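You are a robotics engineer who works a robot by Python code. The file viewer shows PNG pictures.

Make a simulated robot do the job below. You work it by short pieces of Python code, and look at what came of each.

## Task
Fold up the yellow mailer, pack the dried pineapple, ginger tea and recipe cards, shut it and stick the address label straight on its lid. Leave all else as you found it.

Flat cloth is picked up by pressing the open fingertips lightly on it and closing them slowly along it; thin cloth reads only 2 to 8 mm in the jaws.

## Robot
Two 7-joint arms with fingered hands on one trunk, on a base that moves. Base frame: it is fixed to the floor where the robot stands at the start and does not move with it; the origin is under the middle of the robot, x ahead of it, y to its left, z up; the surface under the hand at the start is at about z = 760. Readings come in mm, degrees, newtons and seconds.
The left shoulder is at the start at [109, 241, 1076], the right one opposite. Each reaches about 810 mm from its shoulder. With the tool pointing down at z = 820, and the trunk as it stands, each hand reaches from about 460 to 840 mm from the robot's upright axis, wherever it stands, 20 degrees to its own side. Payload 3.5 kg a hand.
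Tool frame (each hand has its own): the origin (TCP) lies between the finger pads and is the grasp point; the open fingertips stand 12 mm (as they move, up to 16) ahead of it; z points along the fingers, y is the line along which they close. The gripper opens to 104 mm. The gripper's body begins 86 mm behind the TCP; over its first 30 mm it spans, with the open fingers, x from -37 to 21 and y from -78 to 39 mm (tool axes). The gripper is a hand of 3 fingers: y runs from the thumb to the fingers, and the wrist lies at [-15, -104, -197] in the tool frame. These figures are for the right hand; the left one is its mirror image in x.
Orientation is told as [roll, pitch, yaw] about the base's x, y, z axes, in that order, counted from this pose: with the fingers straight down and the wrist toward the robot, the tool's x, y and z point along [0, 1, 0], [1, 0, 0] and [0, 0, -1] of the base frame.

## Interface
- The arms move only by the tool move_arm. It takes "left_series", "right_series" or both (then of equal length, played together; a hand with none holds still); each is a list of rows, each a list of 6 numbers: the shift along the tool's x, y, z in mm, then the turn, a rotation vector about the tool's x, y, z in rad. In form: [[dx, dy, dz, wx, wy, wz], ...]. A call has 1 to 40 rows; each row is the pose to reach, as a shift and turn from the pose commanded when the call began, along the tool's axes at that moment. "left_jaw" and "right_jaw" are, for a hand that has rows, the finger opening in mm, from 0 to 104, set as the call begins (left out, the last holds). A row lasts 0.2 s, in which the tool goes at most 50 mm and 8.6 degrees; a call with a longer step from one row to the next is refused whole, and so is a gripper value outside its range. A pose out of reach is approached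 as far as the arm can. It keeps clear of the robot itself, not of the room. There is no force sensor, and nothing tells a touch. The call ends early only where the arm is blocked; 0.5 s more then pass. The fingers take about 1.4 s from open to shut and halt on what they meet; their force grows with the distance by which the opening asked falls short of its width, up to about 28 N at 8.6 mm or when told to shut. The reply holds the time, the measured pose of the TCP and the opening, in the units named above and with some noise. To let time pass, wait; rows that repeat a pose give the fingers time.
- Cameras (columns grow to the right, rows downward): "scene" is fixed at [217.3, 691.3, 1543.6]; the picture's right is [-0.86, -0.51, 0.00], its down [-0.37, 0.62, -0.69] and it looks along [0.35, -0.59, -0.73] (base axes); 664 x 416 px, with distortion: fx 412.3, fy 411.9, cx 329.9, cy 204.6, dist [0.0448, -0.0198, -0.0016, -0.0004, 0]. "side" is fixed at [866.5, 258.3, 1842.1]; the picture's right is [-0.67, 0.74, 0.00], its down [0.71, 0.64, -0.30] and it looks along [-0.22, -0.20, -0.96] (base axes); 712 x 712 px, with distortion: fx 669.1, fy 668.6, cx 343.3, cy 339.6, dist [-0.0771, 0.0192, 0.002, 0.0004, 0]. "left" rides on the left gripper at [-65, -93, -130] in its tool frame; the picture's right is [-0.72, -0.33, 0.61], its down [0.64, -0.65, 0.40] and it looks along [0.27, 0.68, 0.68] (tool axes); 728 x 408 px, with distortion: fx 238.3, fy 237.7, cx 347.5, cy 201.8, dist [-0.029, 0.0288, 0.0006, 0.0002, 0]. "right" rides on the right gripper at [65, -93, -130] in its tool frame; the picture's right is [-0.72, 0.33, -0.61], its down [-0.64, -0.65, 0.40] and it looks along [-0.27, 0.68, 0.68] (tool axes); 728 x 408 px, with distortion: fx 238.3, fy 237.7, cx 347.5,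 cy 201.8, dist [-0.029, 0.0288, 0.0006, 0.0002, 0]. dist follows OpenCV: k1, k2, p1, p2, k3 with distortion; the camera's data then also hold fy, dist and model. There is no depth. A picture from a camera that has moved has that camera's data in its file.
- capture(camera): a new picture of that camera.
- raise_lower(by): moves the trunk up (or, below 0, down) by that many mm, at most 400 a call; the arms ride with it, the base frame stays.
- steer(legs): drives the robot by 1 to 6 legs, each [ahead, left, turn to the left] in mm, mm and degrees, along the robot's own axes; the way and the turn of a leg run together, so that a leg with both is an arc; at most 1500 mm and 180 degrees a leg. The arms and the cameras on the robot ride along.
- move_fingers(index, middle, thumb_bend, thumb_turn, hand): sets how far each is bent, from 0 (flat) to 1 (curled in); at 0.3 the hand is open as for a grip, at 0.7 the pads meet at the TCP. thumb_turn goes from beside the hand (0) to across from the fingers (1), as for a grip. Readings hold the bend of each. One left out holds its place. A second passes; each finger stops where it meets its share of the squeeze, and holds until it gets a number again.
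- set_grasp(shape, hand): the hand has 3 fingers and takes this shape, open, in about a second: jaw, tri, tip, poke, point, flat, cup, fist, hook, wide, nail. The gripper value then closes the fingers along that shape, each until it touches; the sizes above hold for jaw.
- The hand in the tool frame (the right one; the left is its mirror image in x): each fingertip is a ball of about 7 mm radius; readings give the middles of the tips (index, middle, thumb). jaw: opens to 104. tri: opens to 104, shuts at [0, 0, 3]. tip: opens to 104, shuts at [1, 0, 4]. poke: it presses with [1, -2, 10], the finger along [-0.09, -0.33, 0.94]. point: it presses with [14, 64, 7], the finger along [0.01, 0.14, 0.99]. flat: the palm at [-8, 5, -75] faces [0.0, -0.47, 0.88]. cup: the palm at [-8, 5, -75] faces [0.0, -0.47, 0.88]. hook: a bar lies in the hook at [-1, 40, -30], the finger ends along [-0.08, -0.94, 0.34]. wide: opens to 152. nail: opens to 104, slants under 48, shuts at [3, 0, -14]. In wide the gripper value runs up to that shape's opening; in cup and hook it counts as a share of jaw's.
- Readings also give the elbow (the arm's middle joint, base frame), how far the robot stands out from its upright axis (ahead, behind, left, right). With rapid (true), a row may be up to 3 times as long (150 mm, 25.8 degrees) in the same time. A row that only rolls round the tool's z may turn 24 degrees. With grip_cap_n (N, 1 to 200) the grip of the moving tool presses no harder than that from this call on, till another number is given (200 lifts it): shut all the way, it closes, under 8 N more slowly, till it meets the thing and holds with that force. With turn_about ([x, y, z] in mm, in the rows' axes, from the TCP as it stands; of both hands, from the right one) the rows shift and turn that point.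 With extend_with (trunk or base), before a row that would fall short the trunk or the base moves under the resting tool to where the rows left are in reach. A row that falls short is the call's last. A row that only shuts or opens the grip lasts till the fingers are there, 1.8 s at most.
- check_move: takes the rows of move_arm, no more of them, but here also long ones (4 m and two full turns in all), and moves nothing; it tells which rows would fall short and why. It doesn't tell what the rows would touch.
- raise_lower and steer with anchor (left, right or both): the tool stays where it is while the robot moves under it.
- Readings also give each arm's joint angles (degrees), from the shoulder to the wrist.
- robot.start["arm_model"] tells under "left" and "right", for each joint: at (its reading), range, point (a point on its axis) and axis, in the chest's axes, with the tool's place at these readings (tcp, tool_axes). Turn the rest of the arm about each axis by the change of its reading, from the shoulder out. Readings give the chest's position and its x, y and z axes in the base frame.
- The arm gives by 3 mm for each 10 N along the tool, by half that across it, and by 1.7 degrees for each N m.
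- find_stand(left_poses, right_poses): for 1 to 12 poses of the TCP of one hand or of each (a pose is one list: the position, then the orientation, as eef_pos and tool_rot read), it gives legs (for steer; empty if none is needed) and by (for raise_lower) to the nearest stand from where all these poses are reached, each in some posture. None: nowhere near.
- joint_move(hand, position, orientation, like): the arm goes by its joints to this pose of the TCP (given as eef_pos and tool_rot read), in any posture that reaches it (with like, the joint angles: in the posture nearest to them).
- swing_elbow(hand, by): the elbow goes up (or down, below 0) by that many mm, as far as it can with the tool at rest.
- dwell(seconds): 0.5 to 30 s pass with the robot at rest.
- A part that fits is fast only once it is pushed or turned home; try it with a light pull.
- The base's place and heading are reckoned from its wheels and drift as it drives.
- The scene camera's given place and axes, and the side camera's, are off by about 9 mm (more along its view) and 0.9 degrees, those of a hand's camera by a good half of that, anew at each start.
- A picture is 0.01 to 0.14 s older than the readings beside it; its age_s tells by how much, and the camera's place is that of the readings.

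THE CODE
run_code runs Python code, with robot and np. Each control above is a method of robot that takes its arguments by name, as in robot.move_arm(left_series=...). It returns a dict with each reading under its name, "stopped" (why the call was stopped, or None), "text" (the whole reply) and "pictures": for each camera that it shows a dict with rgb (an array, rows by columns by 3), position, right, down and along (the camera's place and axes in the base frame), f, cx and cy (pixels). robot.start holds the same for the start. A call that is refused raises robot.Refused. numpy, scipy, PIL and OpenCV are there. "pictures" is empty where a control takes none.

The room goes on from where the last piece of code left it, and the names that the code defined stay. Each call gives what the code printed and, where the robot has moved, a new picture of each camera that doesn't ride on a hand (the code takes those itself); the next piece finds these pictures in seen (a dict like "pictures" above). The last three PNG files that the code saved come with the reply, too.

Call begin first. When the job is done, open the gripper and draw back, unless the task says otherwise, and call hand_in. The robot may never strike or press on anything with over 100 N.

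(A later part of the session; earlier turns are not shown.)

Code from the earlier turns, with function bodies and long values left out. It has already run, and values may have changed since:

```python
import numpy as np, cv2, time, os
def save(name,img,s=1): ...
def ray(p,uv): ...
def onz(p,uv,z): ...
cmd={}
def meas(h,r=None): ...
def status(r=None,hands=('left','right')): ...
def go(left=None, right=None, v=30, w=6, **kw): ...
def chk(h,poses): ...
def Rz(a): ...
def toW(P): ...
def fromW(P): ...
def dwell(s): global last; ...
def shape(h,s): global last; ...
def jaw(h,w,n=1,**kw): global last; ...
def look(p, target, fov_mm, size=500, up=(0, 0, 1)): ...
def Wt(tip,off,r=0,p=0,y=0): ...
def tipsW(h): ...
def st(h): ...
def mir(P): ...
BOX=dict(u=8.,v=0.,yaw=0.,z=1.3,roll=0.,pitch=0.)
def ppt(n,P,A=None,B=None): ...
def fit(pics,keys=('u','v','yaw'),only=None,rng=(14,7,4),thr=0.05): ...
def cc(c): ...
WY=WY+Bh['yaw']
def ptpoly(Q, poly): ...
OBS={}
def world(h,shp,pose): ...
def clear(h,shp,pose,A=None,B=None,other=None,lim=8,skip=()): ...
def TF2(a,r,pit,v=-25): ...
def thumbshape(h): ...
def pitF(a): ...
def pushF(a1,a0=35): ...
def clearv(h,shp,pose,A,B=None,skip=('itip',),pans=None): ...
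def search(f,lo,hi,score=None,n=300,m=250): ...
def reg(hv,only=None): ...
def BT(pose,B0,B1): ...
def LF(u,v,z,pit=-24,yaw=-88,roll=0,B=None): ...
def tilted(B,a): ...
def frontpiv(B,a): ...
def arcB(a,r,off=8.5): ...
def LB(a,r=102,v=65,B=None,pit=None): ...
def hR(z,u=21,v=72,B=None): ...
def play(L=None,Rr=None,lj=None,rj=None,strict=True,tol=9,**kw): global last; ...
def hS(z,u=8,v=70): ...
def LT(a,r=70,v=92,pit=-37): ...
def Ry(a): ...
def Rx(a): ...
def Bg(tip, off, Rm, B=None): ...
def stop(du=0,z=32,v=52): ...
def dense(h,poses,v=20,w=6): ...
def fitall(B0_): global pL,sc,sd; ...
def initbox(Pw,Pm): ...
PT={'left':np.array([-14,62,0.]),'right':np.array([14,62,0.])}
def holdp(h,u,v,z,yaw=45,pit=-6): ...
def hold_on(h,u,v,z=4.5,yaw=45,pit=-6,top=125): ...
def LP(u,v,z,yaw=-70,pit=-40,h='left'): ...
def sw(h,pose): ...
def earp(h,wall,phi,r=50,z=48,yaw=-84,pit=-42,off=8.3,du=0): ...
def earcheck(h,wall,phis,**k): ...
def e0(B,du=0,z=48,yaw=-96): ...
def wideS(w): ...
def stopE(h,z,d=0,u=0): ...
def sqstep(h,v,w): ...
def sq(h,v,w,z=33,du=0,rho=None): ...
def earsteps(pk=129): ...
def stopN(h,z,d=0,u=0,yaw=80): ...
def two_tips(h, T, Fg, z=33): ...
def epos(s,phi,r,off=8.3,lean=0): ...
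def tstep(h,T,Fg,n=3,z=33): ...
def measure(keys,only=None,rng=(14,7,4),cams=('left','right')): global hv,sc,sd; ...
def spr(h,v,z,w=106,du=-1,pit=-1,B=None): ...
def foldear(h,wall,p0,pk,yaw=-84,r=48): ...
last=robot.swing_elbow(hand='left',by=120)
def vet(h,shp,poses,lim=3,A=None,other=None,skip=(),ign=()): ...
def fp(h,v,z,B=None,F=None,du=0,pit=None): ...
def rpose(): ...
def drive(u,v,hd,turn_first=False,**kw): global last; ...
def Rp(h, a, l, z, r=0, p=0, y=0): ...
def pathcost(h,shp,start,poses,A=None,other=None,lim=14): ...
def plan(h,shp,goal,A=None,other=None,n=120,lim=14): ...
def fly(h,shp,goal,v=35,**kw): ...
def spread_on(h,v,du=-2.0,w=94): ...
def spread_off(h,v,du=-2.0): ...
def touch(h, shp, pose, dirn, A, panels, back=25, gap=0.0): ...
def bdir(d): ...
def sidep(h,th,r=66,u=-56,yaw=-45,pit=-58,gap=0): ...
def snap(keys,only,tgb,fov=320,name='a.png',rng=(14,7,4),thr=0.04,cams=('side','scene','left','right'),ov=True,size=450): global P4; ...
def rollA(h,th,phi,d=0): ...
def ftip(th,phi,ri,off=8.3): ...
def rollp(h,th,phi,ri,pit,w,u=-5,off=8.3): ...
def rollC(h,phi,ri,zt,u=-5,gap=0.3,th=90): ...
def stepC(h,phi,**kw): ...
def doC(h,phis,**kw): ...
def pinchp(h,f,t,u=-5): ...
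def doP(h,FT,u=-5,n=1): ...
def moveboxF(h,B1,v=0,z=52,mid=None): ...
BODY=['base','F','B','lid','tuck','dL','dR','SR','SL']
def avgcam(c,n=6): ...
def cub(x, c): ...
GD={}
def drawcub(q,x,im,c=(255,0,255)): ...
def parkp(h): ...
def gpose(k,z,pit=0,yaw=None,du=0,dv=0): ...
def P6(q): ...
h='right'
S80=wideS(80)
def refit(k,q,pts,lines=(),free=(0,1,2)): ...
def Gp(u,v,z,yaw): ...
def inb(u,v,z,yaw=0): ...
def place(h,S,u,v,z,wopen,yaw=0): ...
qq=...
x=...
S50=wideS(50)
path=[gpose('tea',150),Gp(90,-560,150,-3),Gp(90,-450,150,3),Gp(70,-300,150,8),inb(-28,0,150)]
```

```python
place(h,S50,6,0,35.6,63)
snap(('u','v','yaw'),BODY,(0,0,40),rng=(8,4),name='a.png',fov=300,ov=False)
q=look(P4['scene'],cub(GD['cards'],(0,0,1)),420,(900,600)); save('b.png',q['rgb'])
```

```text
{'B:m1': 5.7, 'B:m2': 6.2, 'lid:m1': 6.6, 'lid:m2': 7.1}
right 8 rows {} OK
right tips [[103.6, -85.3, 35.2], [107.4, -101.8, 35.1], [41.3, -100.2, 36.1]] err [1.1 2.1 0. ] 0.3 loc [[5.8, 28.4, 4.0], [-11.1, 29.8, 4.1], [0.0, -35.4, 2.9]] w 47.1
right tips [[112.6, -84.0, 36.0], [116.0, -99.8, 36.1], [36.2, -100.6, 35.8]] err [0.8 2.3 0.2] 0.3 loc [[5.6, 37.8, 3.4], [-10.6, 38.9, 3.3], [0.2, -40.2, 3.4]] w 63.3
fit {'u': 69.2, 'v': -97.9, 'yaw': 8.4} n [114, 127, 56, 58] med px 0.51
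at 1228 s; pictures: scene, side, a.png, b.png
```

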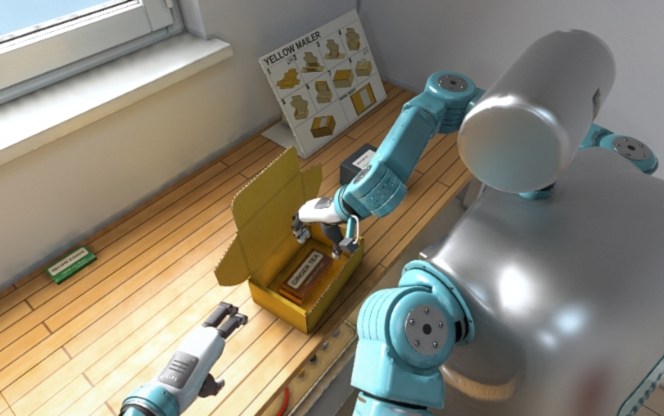

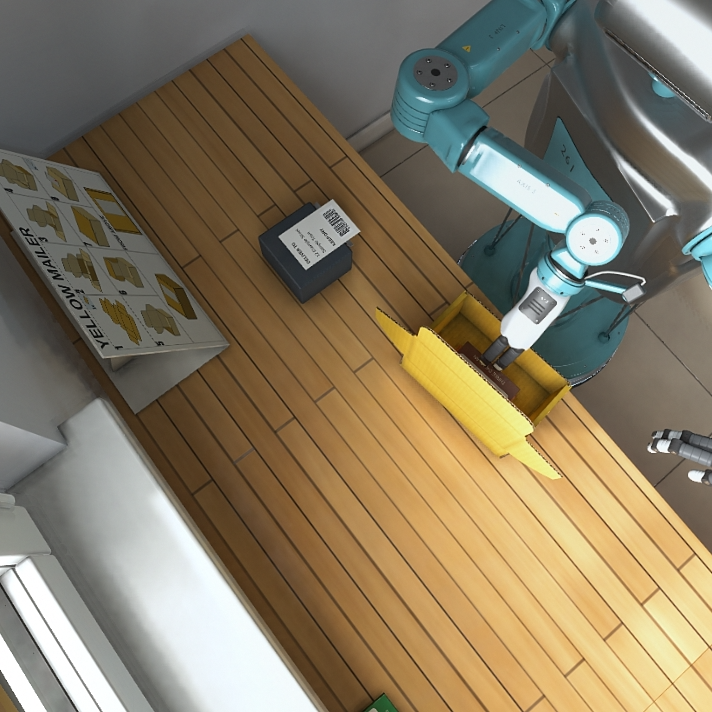

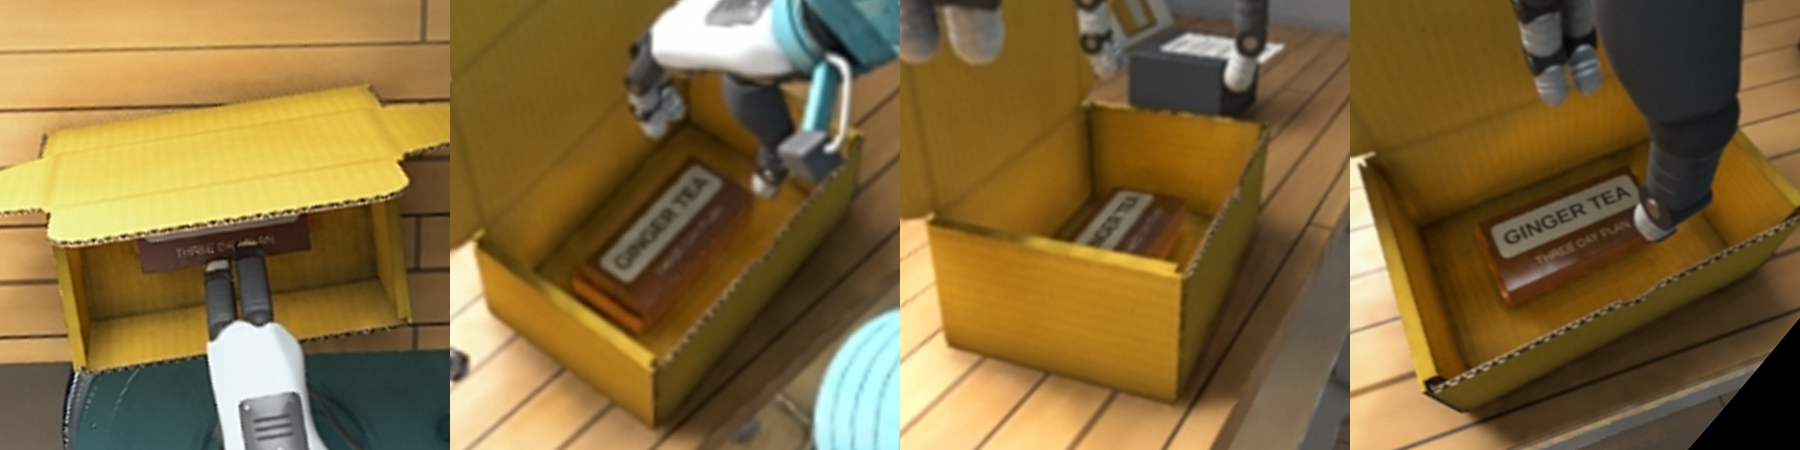

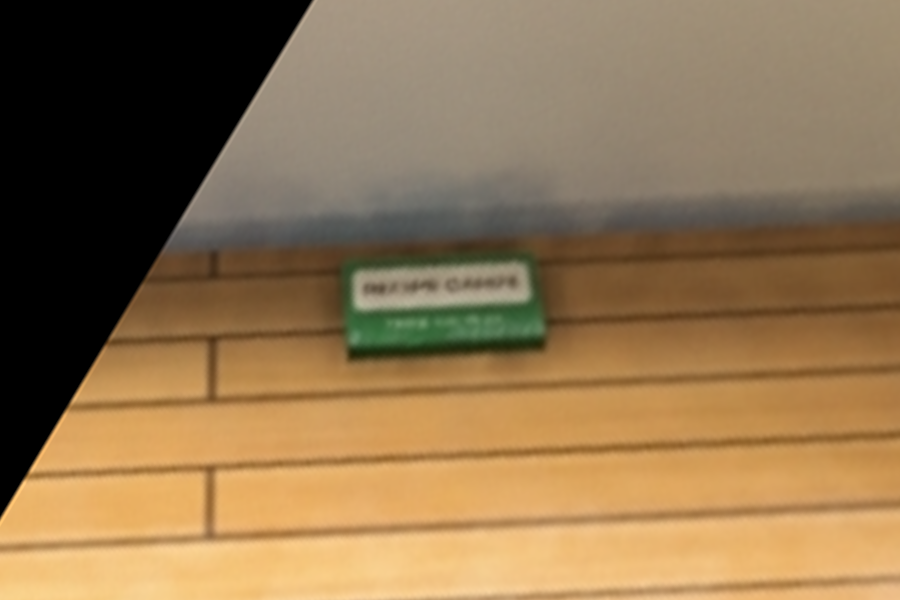

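```python
sd=P4['side']; sc=P4['scene']
qa=look(sc,fromW([560,-330,290]),300,600); qb=look(sd,fromW([560,-330,290]),300,600,up=Rz(WY)@[1,0,0])
save('a.png',np.hstack([qa['rgb'],qb['rgb']]))
print('back edge',[np.round(toW(onz(q,px,760))) for px in ((200,250),(600,233),(880,221))])
GD['cards'][:2]+=[3,2]
for ps in ([gpose('cards',8),gpose('cards',60,du=-40)],):
    r=robot.find_stand(left_poses=[P6(x) for x in ps]); print(r)
    if r and r['legs']:
        u0,v0,h0=rpose(); 
        for l in r['legs']: d=Rz(h0)@[l[0],l[1],0]; u0+=d[0]; v0+=d[1]; h0+=l[2]
        print(u0,v0,h0)
```

```text
back edge [array([[563., 342.,   0.]]), array([[566., 148.,   0.]]), array([[568.,  11.,   0.]])]
{'stopped': None, 'text': 'legs: [[75.0, 300.0, 0.0], [0.0, 0.0, -15.0]]\nby: 0.0', 'legs': [[75.0, 300.0, 0.0], [0.0, 0.0, -15.0]], 'by': 0.0, 'pictures': {}}
-232.73168081245237 75.80770377951427 -26.89496529021507
at 1228 s; pictures: scene, side, a.png
```

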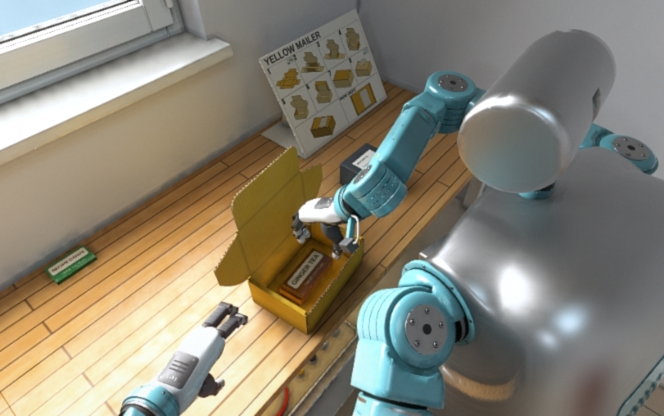

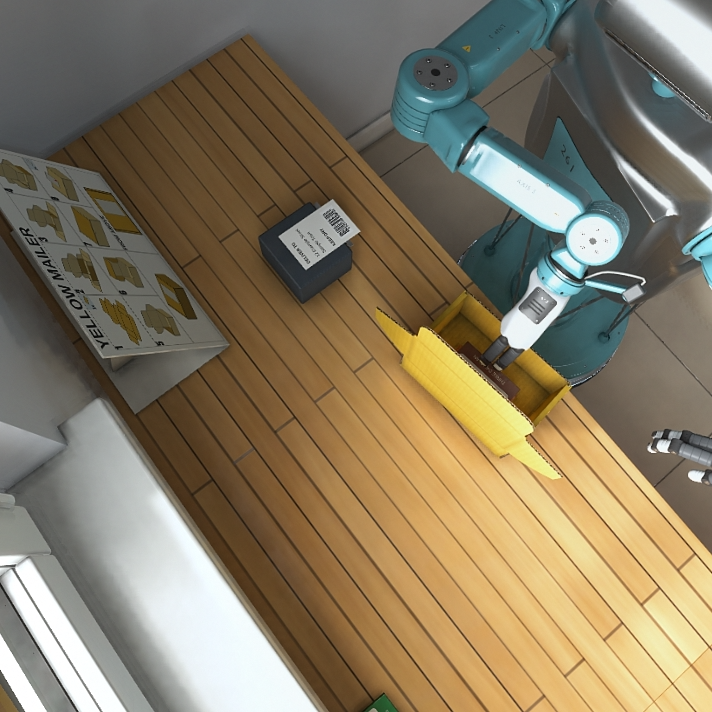

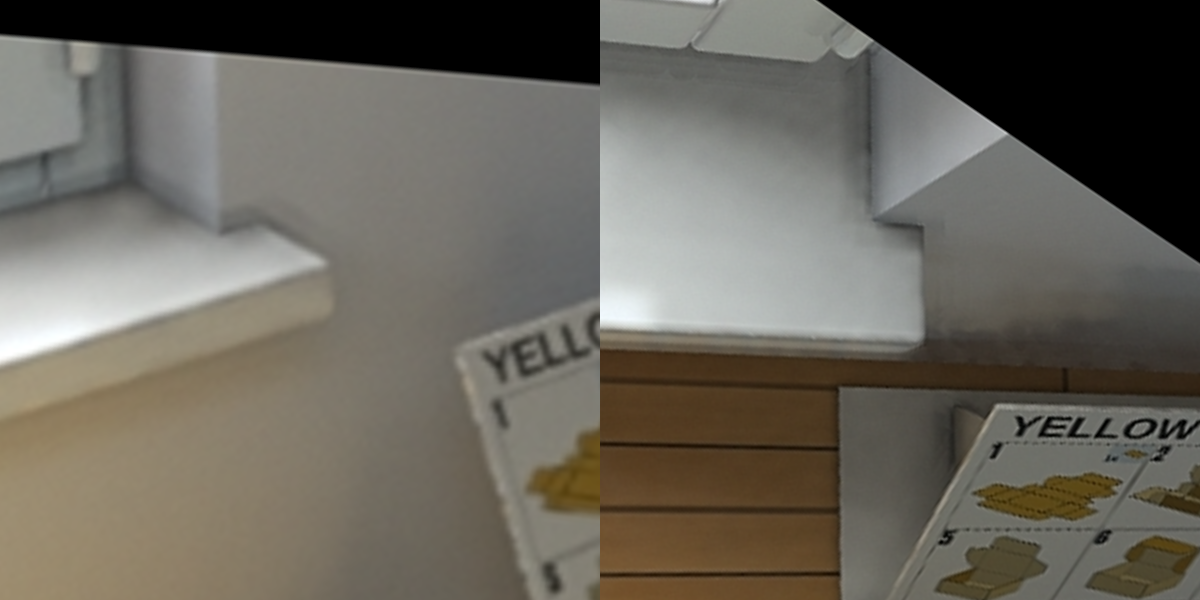

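```python
for a,b in (((328,264),(322,335)),((263,223),(322,228)),((219,231),(273,221))):
    o1,d1=qa['position'],ray(qa,a); o2,d2=qb['position'],ray(qb,b)
    d1=np.ravel(d1); d2=np.ravel(d2)
    t=np.linalg.lstsq(np.c_[d1,-d2],o2-o1,rcond=None)[0]; print(np.round(toW(o1+t[0]*d1),1),np.round(toW(o2+t[1]*d2),1))
```

```text
[ 538.1 -331.6  317.7] [ 538.3 -331.1  317.6]
[ 590.9 -328.6  321.2] [ 590.3 -329.7  321.5]
[ 591.9 -303.   322.8] [ 591.5 -303.9  323. ]
at 1228 s; pictures: none, as the robot has not moved
```

```python
OBS['back']=(fromW([583+100,226,300]),np.array([100,1500,600.]),WY+0.8)
OBS['sill']=(fromW([530+50,400,305]),np.array([50,735,17.]),WY+0.8)
path=[Gp(50,-300,170,8)]
go(right=path,v=28)
q=Rp('right',370,340,200,0,-30,-55); print(sw('right',q))
fly('right',S80,q,lim=30); print(np.round(toW(last['right_elbow'])))
drive(-400,60,-12); drive(-370,60,-22,turn_first=True); shape('left','point'); dwell(1.5); status(); st('left')
```

```text
315
plan right 2 legs, cost 23 min clear 30
[-483. -708.  334.]
drive [-403.2   60.5  -11.7] None
drive [-368.1   65.8  -22.1] None
left [577.3, 725.5, 960.4] [-0.2, -30.2, -88.0] w 0.0 err [-0.2  0.1  0.2] 0.0 q [-40.8, 43.9, 81.8, 117.4, 137.8, -87.9, -60.5]
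right [243.9, 31.6, 961.0] [0.0, -29.9, 21.7] w 63.3 err [-0.2  0.2  0.3] 0.1 q [97.3, 117.4, -85.9, 126.5, 153.2, -48.2, -73.0]
t 1241.4 stopped None
left tips [[39.8, 297.7, 231.8], [42.8, 387.9, 247.0], [25.9, 336.3, 239.4]] err [-0.2  0.1  0.2] 0.0 loc [[-12.9, 61.7, -0.4], [10.0, -6.1, -57.5], [-17.9, 30.3, -27.4]] w 0.0
at 1241 s; pictures: scene, side
```

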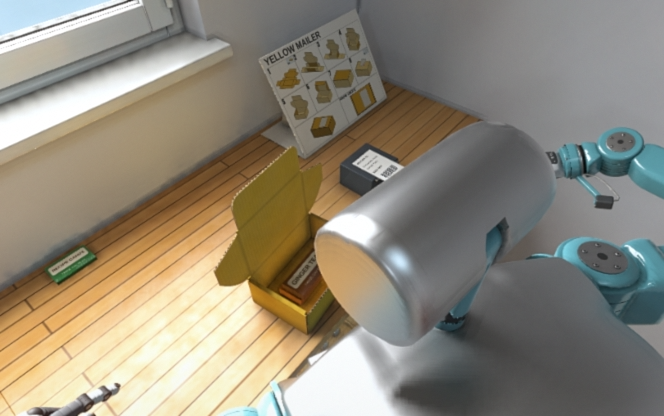

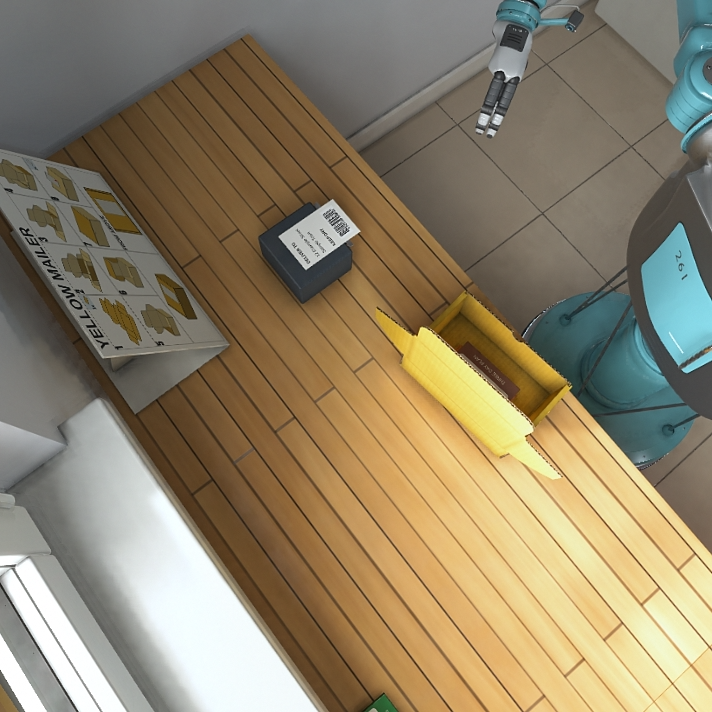

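```python
h='left'
def CP(u,v,z,pit=-25,yaw=0): return Wt((u,v,z),PT[h],0,pit,yaw)
print([sw(h,CP(558,226,z)) for z in (8,40)],clear(h,'point',CP(558,226,8),lim=30))
fly(h,'point',CP(470,226,70),lim=30); status(); print(np.round(toW(last['left_elbow'])))
print(chk(h,dense(h,[CP(558,226,35),CP(558,226,8)]))[:300])
i1=cc('left'); sc=cc('scene'); qq=look(i1,cub(GD['cards'],(0,0,1)),220,700); q2=look(sc,cub(GD['cards'],(0,0,1)),220,700)
save('a.png',np.hstack([drawcub(qq,GD['cards'],qq['rgb'].copy()),drawcub(q2,GD['cards'],q2['rgb'].copy())])); save('b.png',i1['rgb'])
```

```text
[542, 531] {'bench:m1': 12.4, 'bench:mtip': 9.5, 'bench:m2': 9.3, 'bench:i2': 14.5, 'bench:t2': 1.0, 'bench:itip': 1.0, 'bench:ttip': 1.7, 'bench:t1': 10.3, 'back:itip': 18.0, 'back:i2': 22.9}
plan left 1 legs, cost 14 min clear 30
left [922.4, 545.1, 801.4] [-0.1, -25.0, -11.2] w 0.0 err [-0.2  0.5 -2.4] 0.3 q [40.1, 50.8, -23.9, 93.4, 10.5, -53.0, 52.2]
right [243.9, 31.6, 961.0] [0.0, -29.9, 21.7] w 63.3 err [-0.2  0.2  0.3] 0.1 q [97.3, 117.4, -85.8, 126.5, 153.2, -48.2, -73.0]
t 1244.9 stopped None
[  9. 419. 149.]
every row is in reach
left fingertips at the last pose, as now bent (base frame): [[1061.0, 504.0, 768.0], [980.0, 544.0, 790.0], [1020.0, 508.0, 779.0]]
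at 1245 s; pictures: scene, side, a.png, b.png
```

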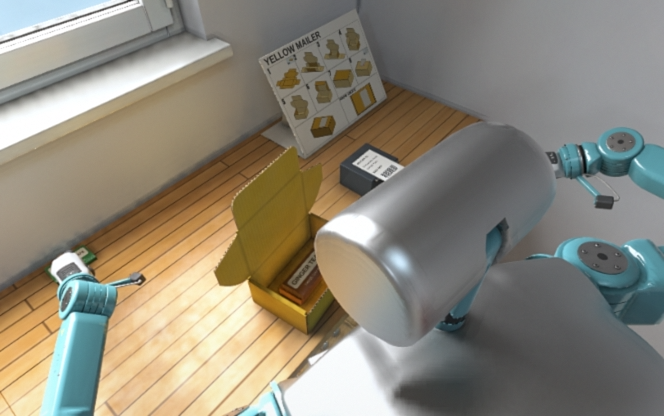

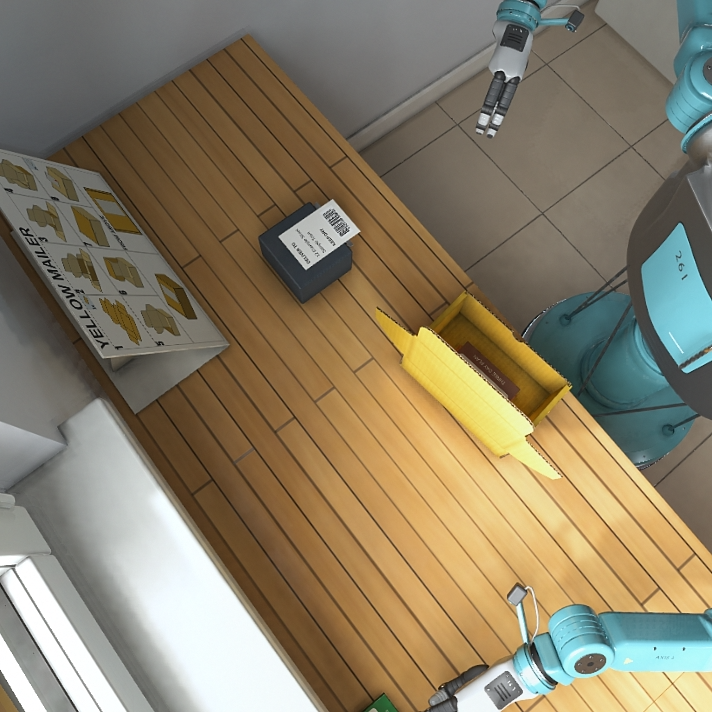

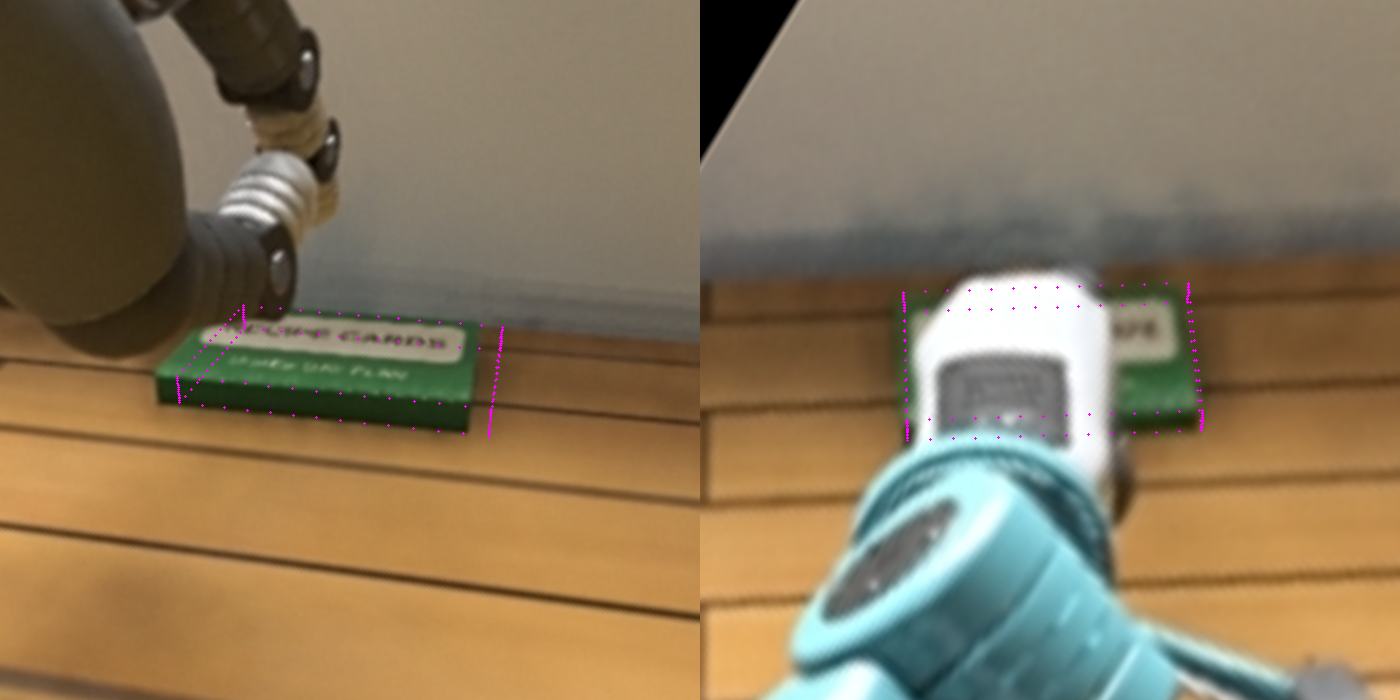

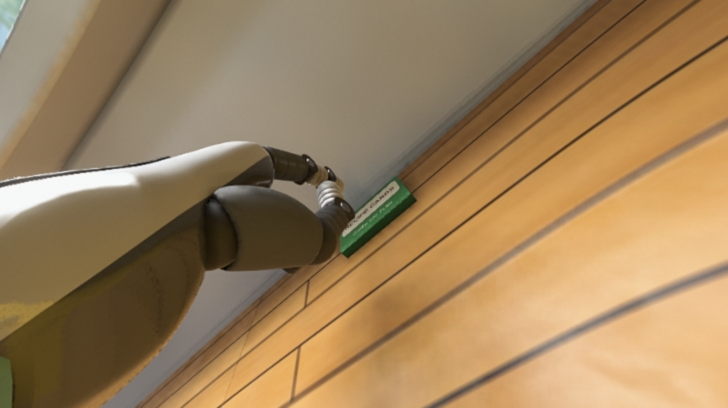

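```python
x=refit('cards',qq,[((-1,1,1),(157,373)),((-1,-1,1),(471,401)),((-1,1,0),(159,403)),((-1,-1,0),(467,432)),((1,-1,1),(479,322))],free=(0,1,2,3,4,5))
GD['cards']=x
ub=x[0]+x[4]/2; vc=x[1]
OBS['cards']=(fromW([x[0],x[1],x[5]/2]),np.array([x[4]/2,x[3]/2,x[5]/2]),WY+x[2])
for pit in (-8,-12,-15):
    q=CP(ub+13,vc,8.5,pit); print(pit,sw(h,q),clear(h,'point',q,lim=14))
print(chk(h,dense(h,[CP(ub+13,vc,40,-12),CP(ub+13,vc,8.5,-12),CP(ub-100,vc,8.5,-12)]))[:300])
```

```text
cards [514.9 232.2   1.8  91.1  56.9   9.9] res [-0.6  0.4 -1.1 -0.4  0.6  0.1  0.8 -0.1  0.4  0.1]
-8 561 {'bench:itip': 1.5, 'cards:t2': 8.3, 'cards:itip': 6.0, 'cards:ttip': 9.0, 'cards:i2': 10.6}
-12 553 {'bench:itip': 1.5, 'cards:m1': 13.5, 'cards:i2': 9.8, 'cards:t2': 4.5, 'cards:itip': 6.0, 'cards:ttip': 5.2}
-15 549 {'bench:t2': 11.4, 'bench:itip': 1.5, 'bench:ttip': 12.1, 'cards:m1': 11.2, 'cards:mtip': 13.3, 'cards:m2': 11.7, 'cards:i2': 9.3, 'cards:t2': 1.5, 'cards:itip': 5.9, 'cards:ttip': 2.2}
every row is in reach
left fingertips at the last pose, as now bent (base frame): [[949.0, 532.0, 768.0], [876.0, 571.0, 810.0], [912.0, 535.0, 788.0]]
at 1245 s; pictures: scene, side
```

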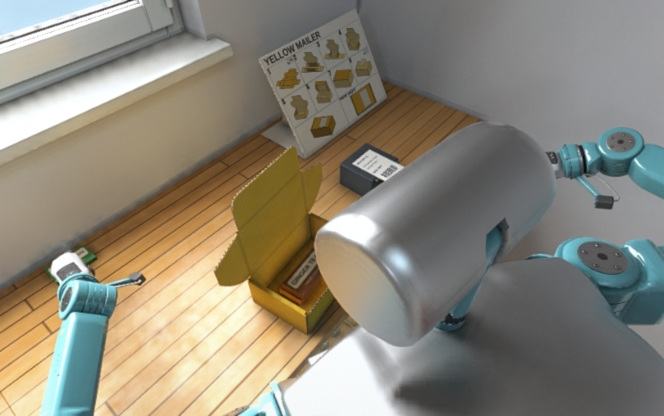

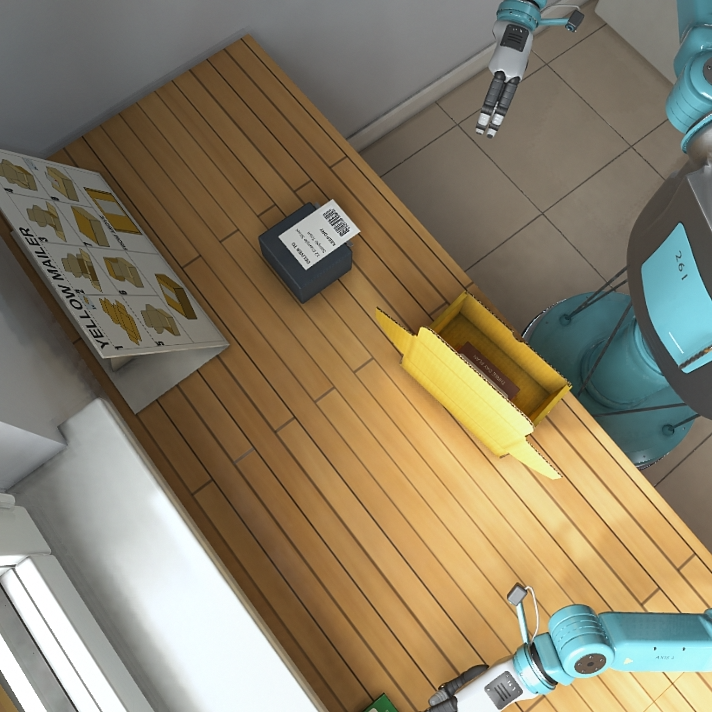

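```python
go(left=[CP(ub-30,vc,45,-12),CP(ub+13,vc,35,-12)],v=15); st(h)
go(left=CP(ub+13,vc,9.5,-12),v=5); st(h)
go(left=CP(ub+7-70,vc,9,-10),v=6); st(h)
GD['cards'][0]-=70
i1=cc('left'); sd=cc('side'); qq=look(i1,cub(GD['cards'],(0,0,1)),220,600); q2=look(sd,cub(GD['cards'],(0,0,1)),220,600,up=Rz(WY)@[1,0,0])
save('a.png',np.hstack([drawcub(qq,GD['cards'],qq['rgb'].copy()),drawcub(q2,GD['cards'],q2['rgb'].copy())]))
```

```text
left tips [[554.3, 231.7, 34.3], [475.9, 255.8, 76.4], [517.7, 227.8, 54.5]] err [-1.9 -0.4 -0.7] 0.2 loc [[-13.9, 61.9, -0.1], [10.0, -6.1, -57.5], [-17.9, 30.3, -27.4]] w 0.0
left tips [[554.9, 233.1, 9.2], [476.6, 257.1, 51.4], [518.3, 229.1, 29.4]] err [-1.3  0.9 -0.2] 0.2 loc [[-13.9, 61.9, -0.1], [10.0, -6.1, -57.5], [-17.9, 30.3, -27.4]] w 0.0
left tips [[480.8, 233.3, 9.1], [402.3, 256.7, 53.6], [443.4, 228.8, 30.2]] err [-0.9  0.7 -0.2] 0.2 loc [[-13.5, 63.4, 0.0], [10.0, -6.1, -57.5], [-17.9, 30.3, -27.4]] w 0.0
at 1252 s; pictures: scene, side, a.png
```

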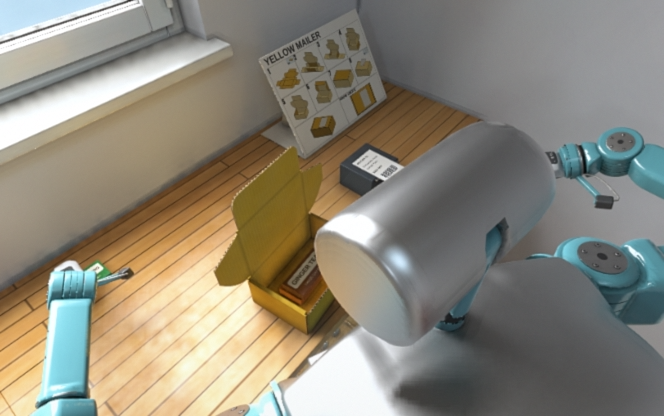

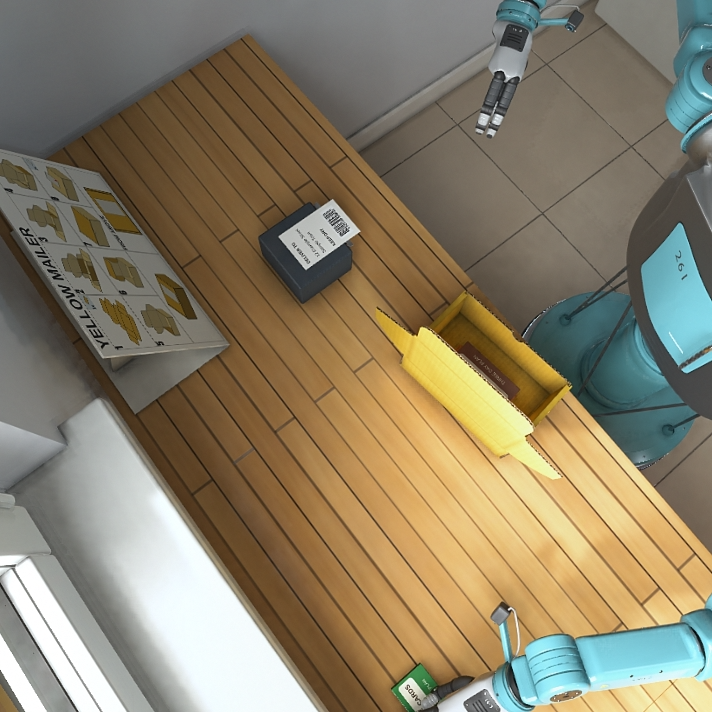

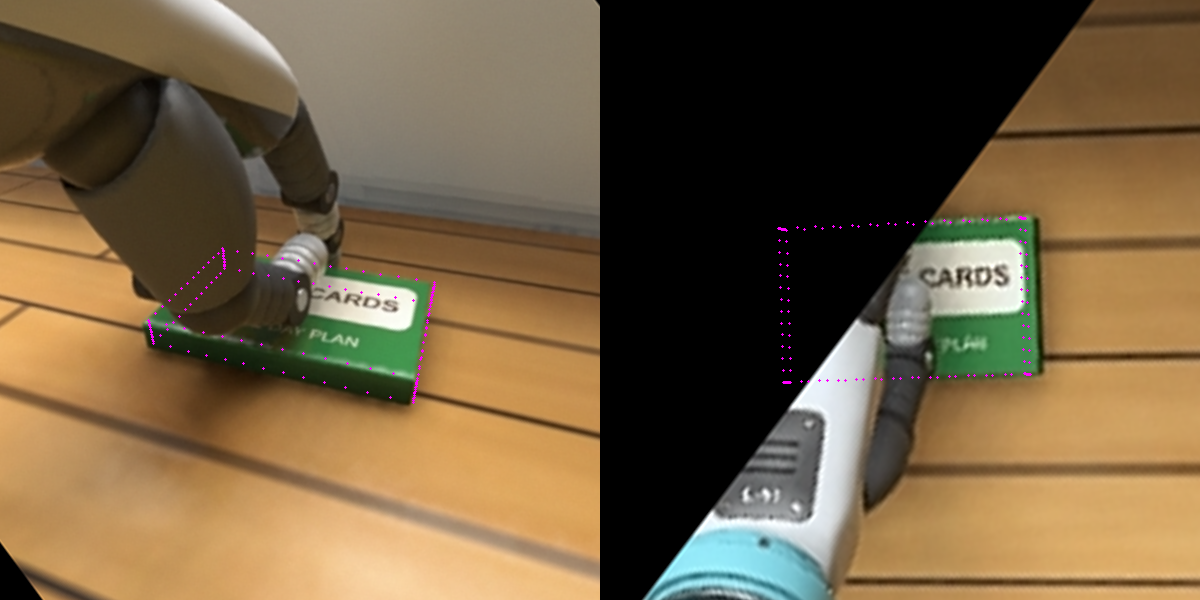

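```python
go(left=CP(ub+7-140,vc,9,-10),v=6); GD['cards'][0]-=70
go(left=[CP(ub+12-140,vc,20,-10),CP(ub+12-140,vc,90,-5)],v=12)
del OBS['cards']
shape(h,'jaw'); dwell(1.5); jaw(h,80); dwell(1.5)
go(left=gpose('cards',60),v=20); st(h)
i1=cc('left'); sd=cc('side'); qq=look(i1,cub(GD['cards'],(0,0,1)),200,700); q2=look(sd,cub(GD['cards'],(0,0,1)),220,700,up=Rz(WY)@[1,0,0])
save('a.png',np.hstack([drawcub(qq,GD['cards'],qq['rgb'].copy()),drawcub(q2,GD['cards'],q2['rgb'].copy())]))
```

```text
left tips [[420.3, 227.4, 58.8], [419.6, 245.1, 58.0], [325.1, 231.0, 59.2]] err [-2.1  0.3 -0.8] 0.1 loc [[-6.6, 47.3, 3.9], [11.1, 47.2, 4.7], [0.0, -47.7, 3.5]] w 79.5
at 1263 s; pictures: scene, side, a.png
```

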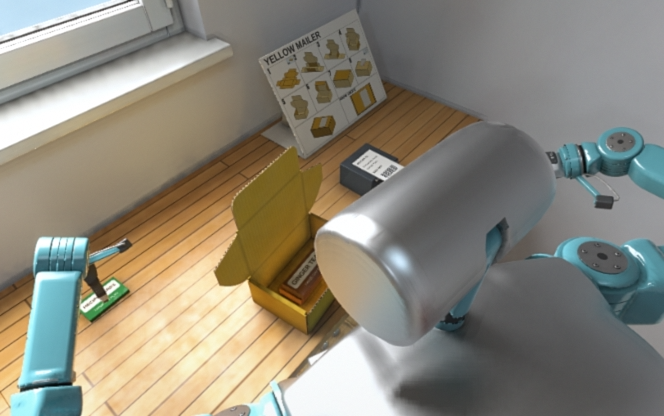

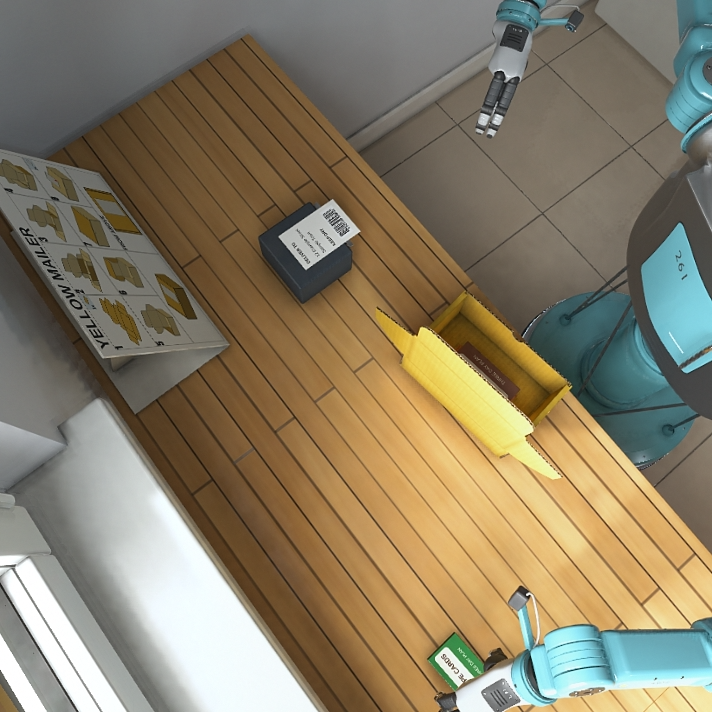

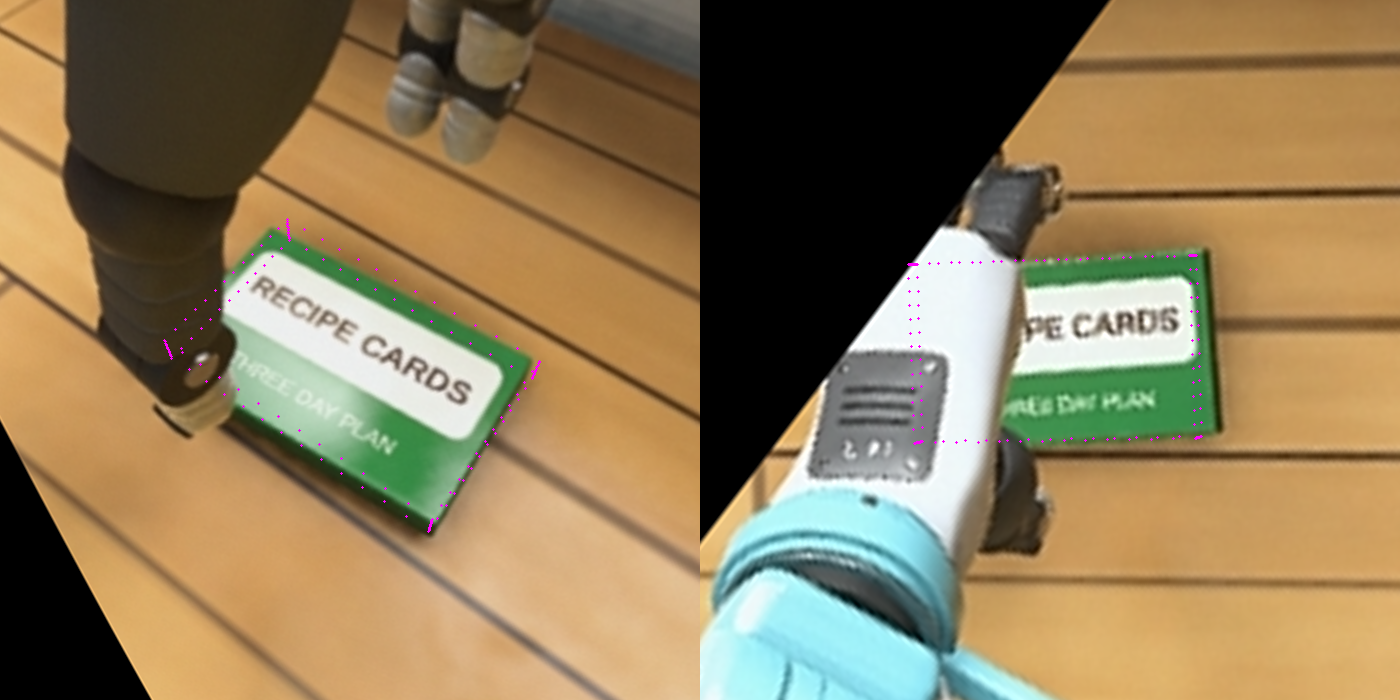

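```python
x=refit('cards',qq,[((1,1,1),(271,227)),((1,-1,1),(533,360)),((-1,-1,1),(434,519)),((-1,-1,0),(432,534))],free=(0,1,2))
GD['cards']=x
go(left=gpose('cards',25,pit=-0.7,du=1.5),v=12); go(left=gpose('cards',7.6,pit=-0.7,du=1.5),v=4); st(h)
jaw(h,0,grip_cap_n=10); dwell(0.8); st(h)
go(left=gpose('cards',30,pit=-0.7,du=1.5),v=5); st(h)
i1=cc('left'); sc=cc('scene')
save('a.png',np.hstack([look(i1,cmd[h][0],200,600)['rgb'],look(sc,cmd[h][0],240,600)['rgb']]))
```

```text
cards [372.2 232.6   4.9  91.1  56.9   9.9] res [ 1.  -0.6 -0.6 -2.6  0.8  2.5 -1.   0. ]
left tips [[420.0, 231.6, 9.1], [418.4, 249.3, 8.3], [324.8, 230.2, 7.7]] err [-1.5  1.5  1. ] 0.5 loc [[-6.6, 47.3, 3.9], [11.1, 47.2, 4.7], [0.0, -47.7, 3.5]] w 79.3
left tips [[404.8, 229.8, 7.9], [403.9, 246.1, 8.2], [332.9, 229.9, 7.4]] err [-1.3  0.2  0.7] 0.2 loc [[-5.8, 32.0, 4.3], [10.5, 32.5, 4.1], [0.3, -39.6, 3.8]] w 54.3
left tips [[396.4, 227.6, 30.4], [398.0, 245.6, 31.1], [344.7, 229.6, 29.8]] err [-2.3 -0.6 -1.1] 0.3 loc [[-6.6, 24.5, 2.4], [11.2, 27.6, 1.8], [-0.3, -26.9, 2.2]] w 43.1
at 1269 s; pictures: scene, side, a.png
```

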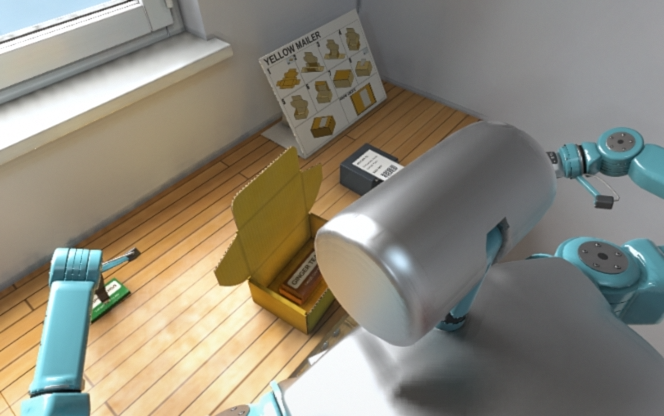

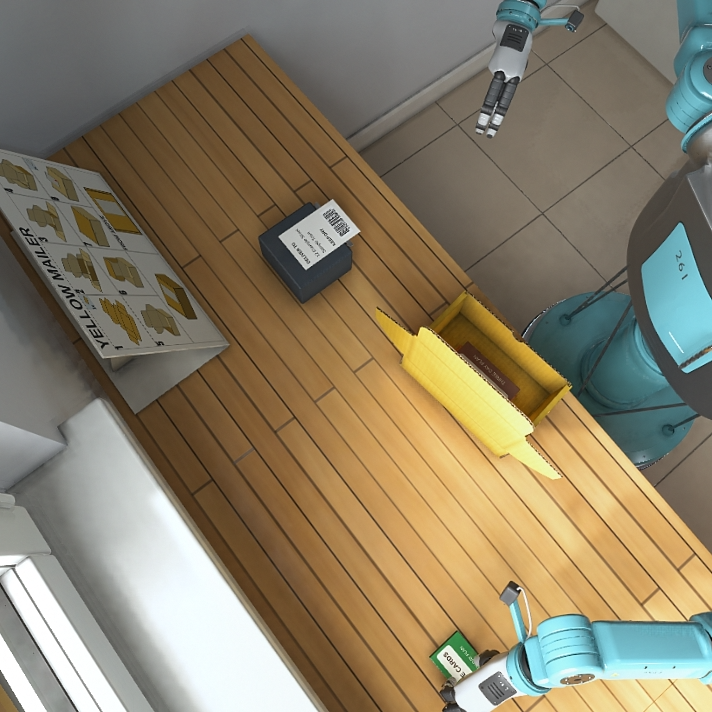

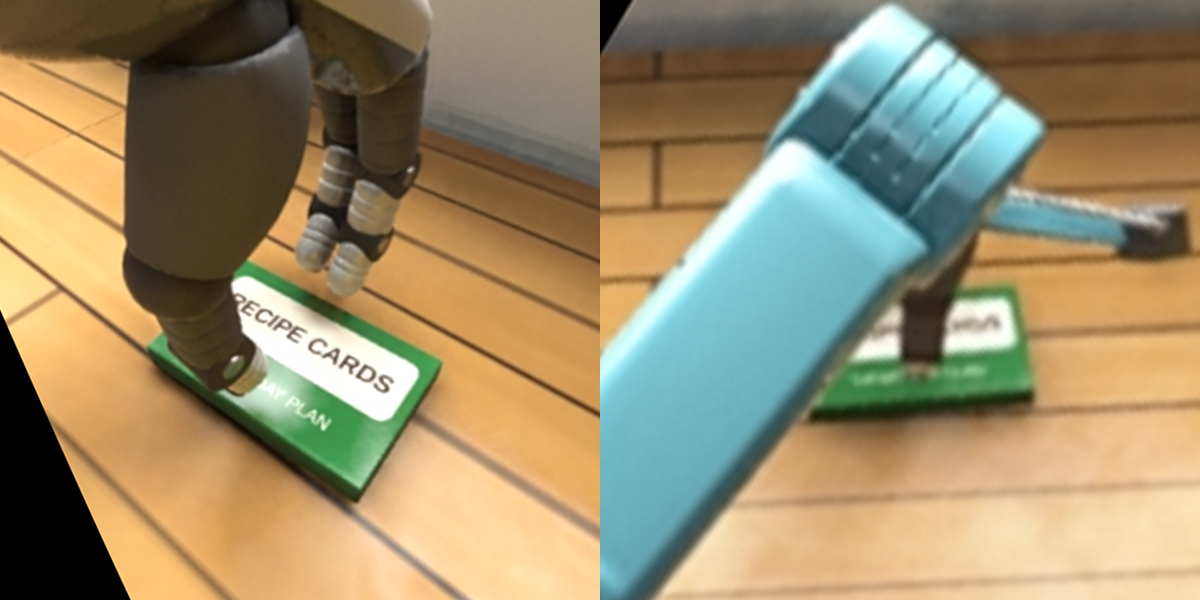

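```python
jaw(h,76); dwell(1.2)
i1=cc('left'); qq=look(i1,cub(GD['cards'],(0,0,1)),200,700); b0=drawcub(qq,GD['cards'],qq['rgb'].copy())
go(left=gpose('cards',10,pit=-0.5,du=-1),v=6); st(h)
for z in (8,7,6,5):
    go(left=gpose('cards',z,pit=-0.5,du=-1),v=2); dwell(0.5); print(z,np.round(tipsW(h)[:,2],1),np.round(meas(h)[0][2]-cmd[h][0][2],1))
i1=cc('left'); qq=look(i1,cub(GD['cards'],(0,0,1)),160,700)
save('a.png',np.hstack([b0,drawcub(qq,GD['cards'],qq['rgb'].copy())]))
```

```text
left tips [[414.3, 230.8, 9.7], [412.7, 248.3, 9.0], [323.9, 229.0, 8.2]] err [-2.1  0.9 -0.8] 0.1 loc [[-6.5, 44.8, 3.4], [11.1, 44.7, 4.1], [-0.5, -45.5, 4.1]] w 79.1
8 [8.3 7.4 7.9] -0.3
7 [7.3 7.3 7.1] 0.2
6 [8.2 8.1 8.2] 2.1
5 [8.3 8.3 8.2] 3.2
at 1278 s; pictures: scene, side, a.png
```

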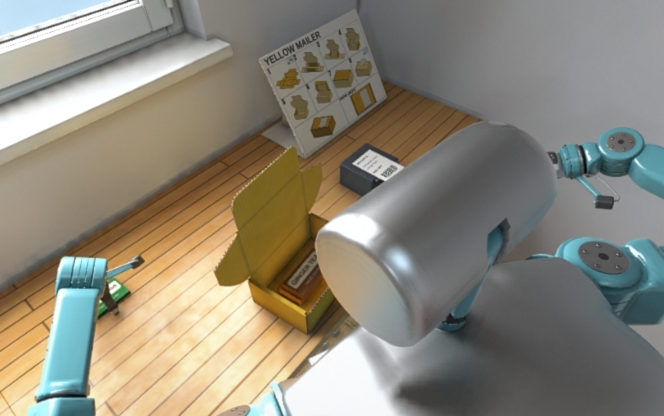

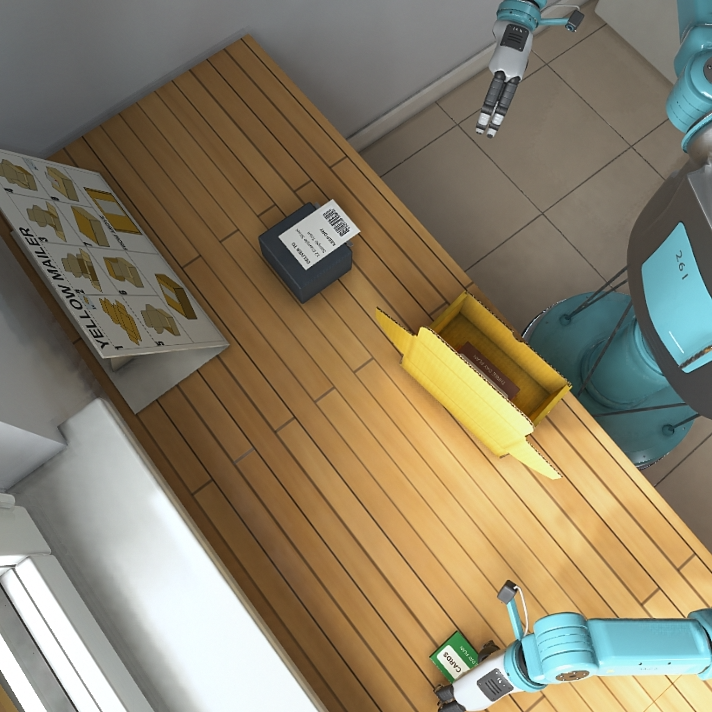

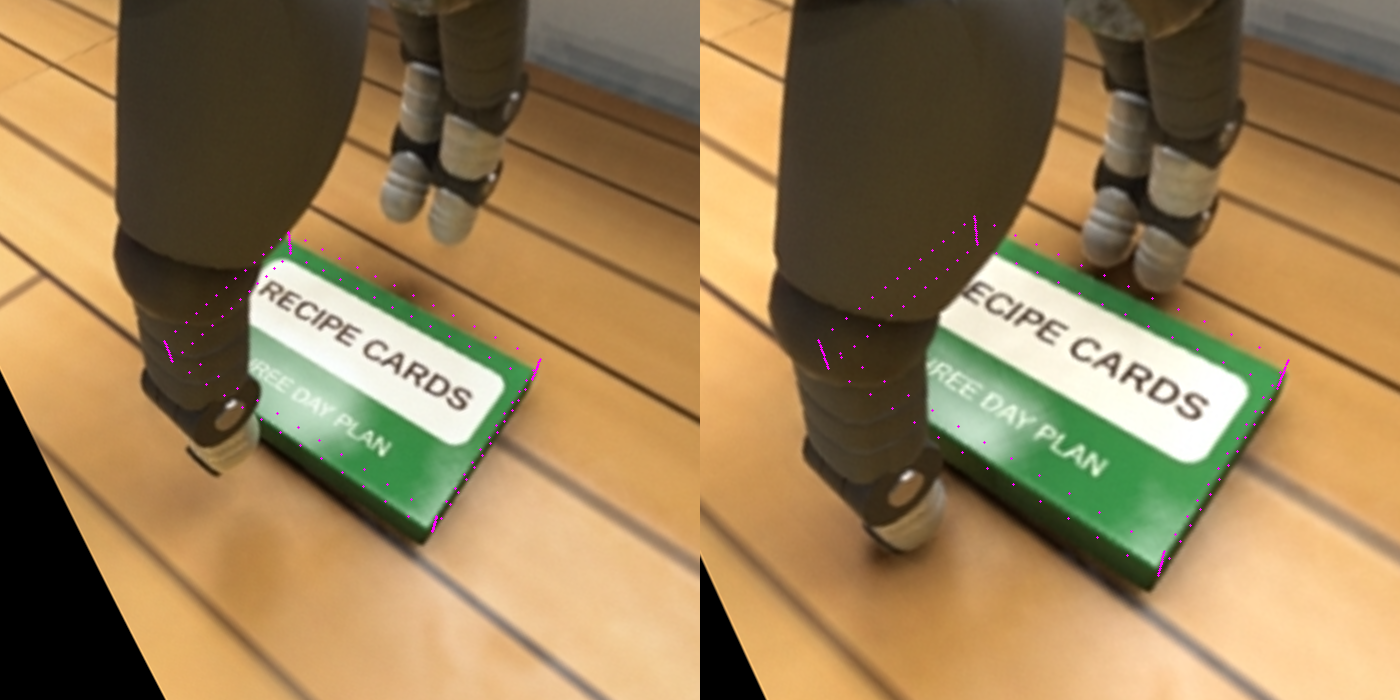

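```python
go(left=gpose('cards',50,pit=-0.5,du=-1),v=10)
shape(h,'nail'); dwell(1.5); ims=[]
for w in (80,70,62,55):
    jaw(h,w,grip_cap_n=200); dwell(1.5); print(w,last[h+'_grip_width'],last[h+'_fingertips'],last[h+'_bend'])
    i1=cc('left'); ims.append(look(i1,cmd[h][0]+[0,0,8],140,450)['rgb'])
save('a.png',np.hstack(ims))
```

```text
80 81.0 [[0.5, 47.0, 3.5], [8.2, -4.4, -46.5], [-0.3, -46.6, 4.6]] [0.39, 0.93, 0.38, 0.99]
70 70.5 [[-0.9, 41.3, 3.3], [9.0, -4.2, -47.3], [0.1, -42.7, 2.0]] [0.44, 0.93, 0.45, 1.0]
62 62.5 [[0.7, 38.8, -3.1], [8.7, -5.0, -46.6], [0.3, -40.0, -4.1]] [0.49, 0.93, 0.38, 1.0]
55 55.3 [[-0.1, 35.5, -9.6], [9.5, -3.1, -47.6], [-0.4, -36.2, -10.3]] [0.54, 0.93, 0.38, 1.0]
at 1293 s; pictures: scene, side, a.png
```

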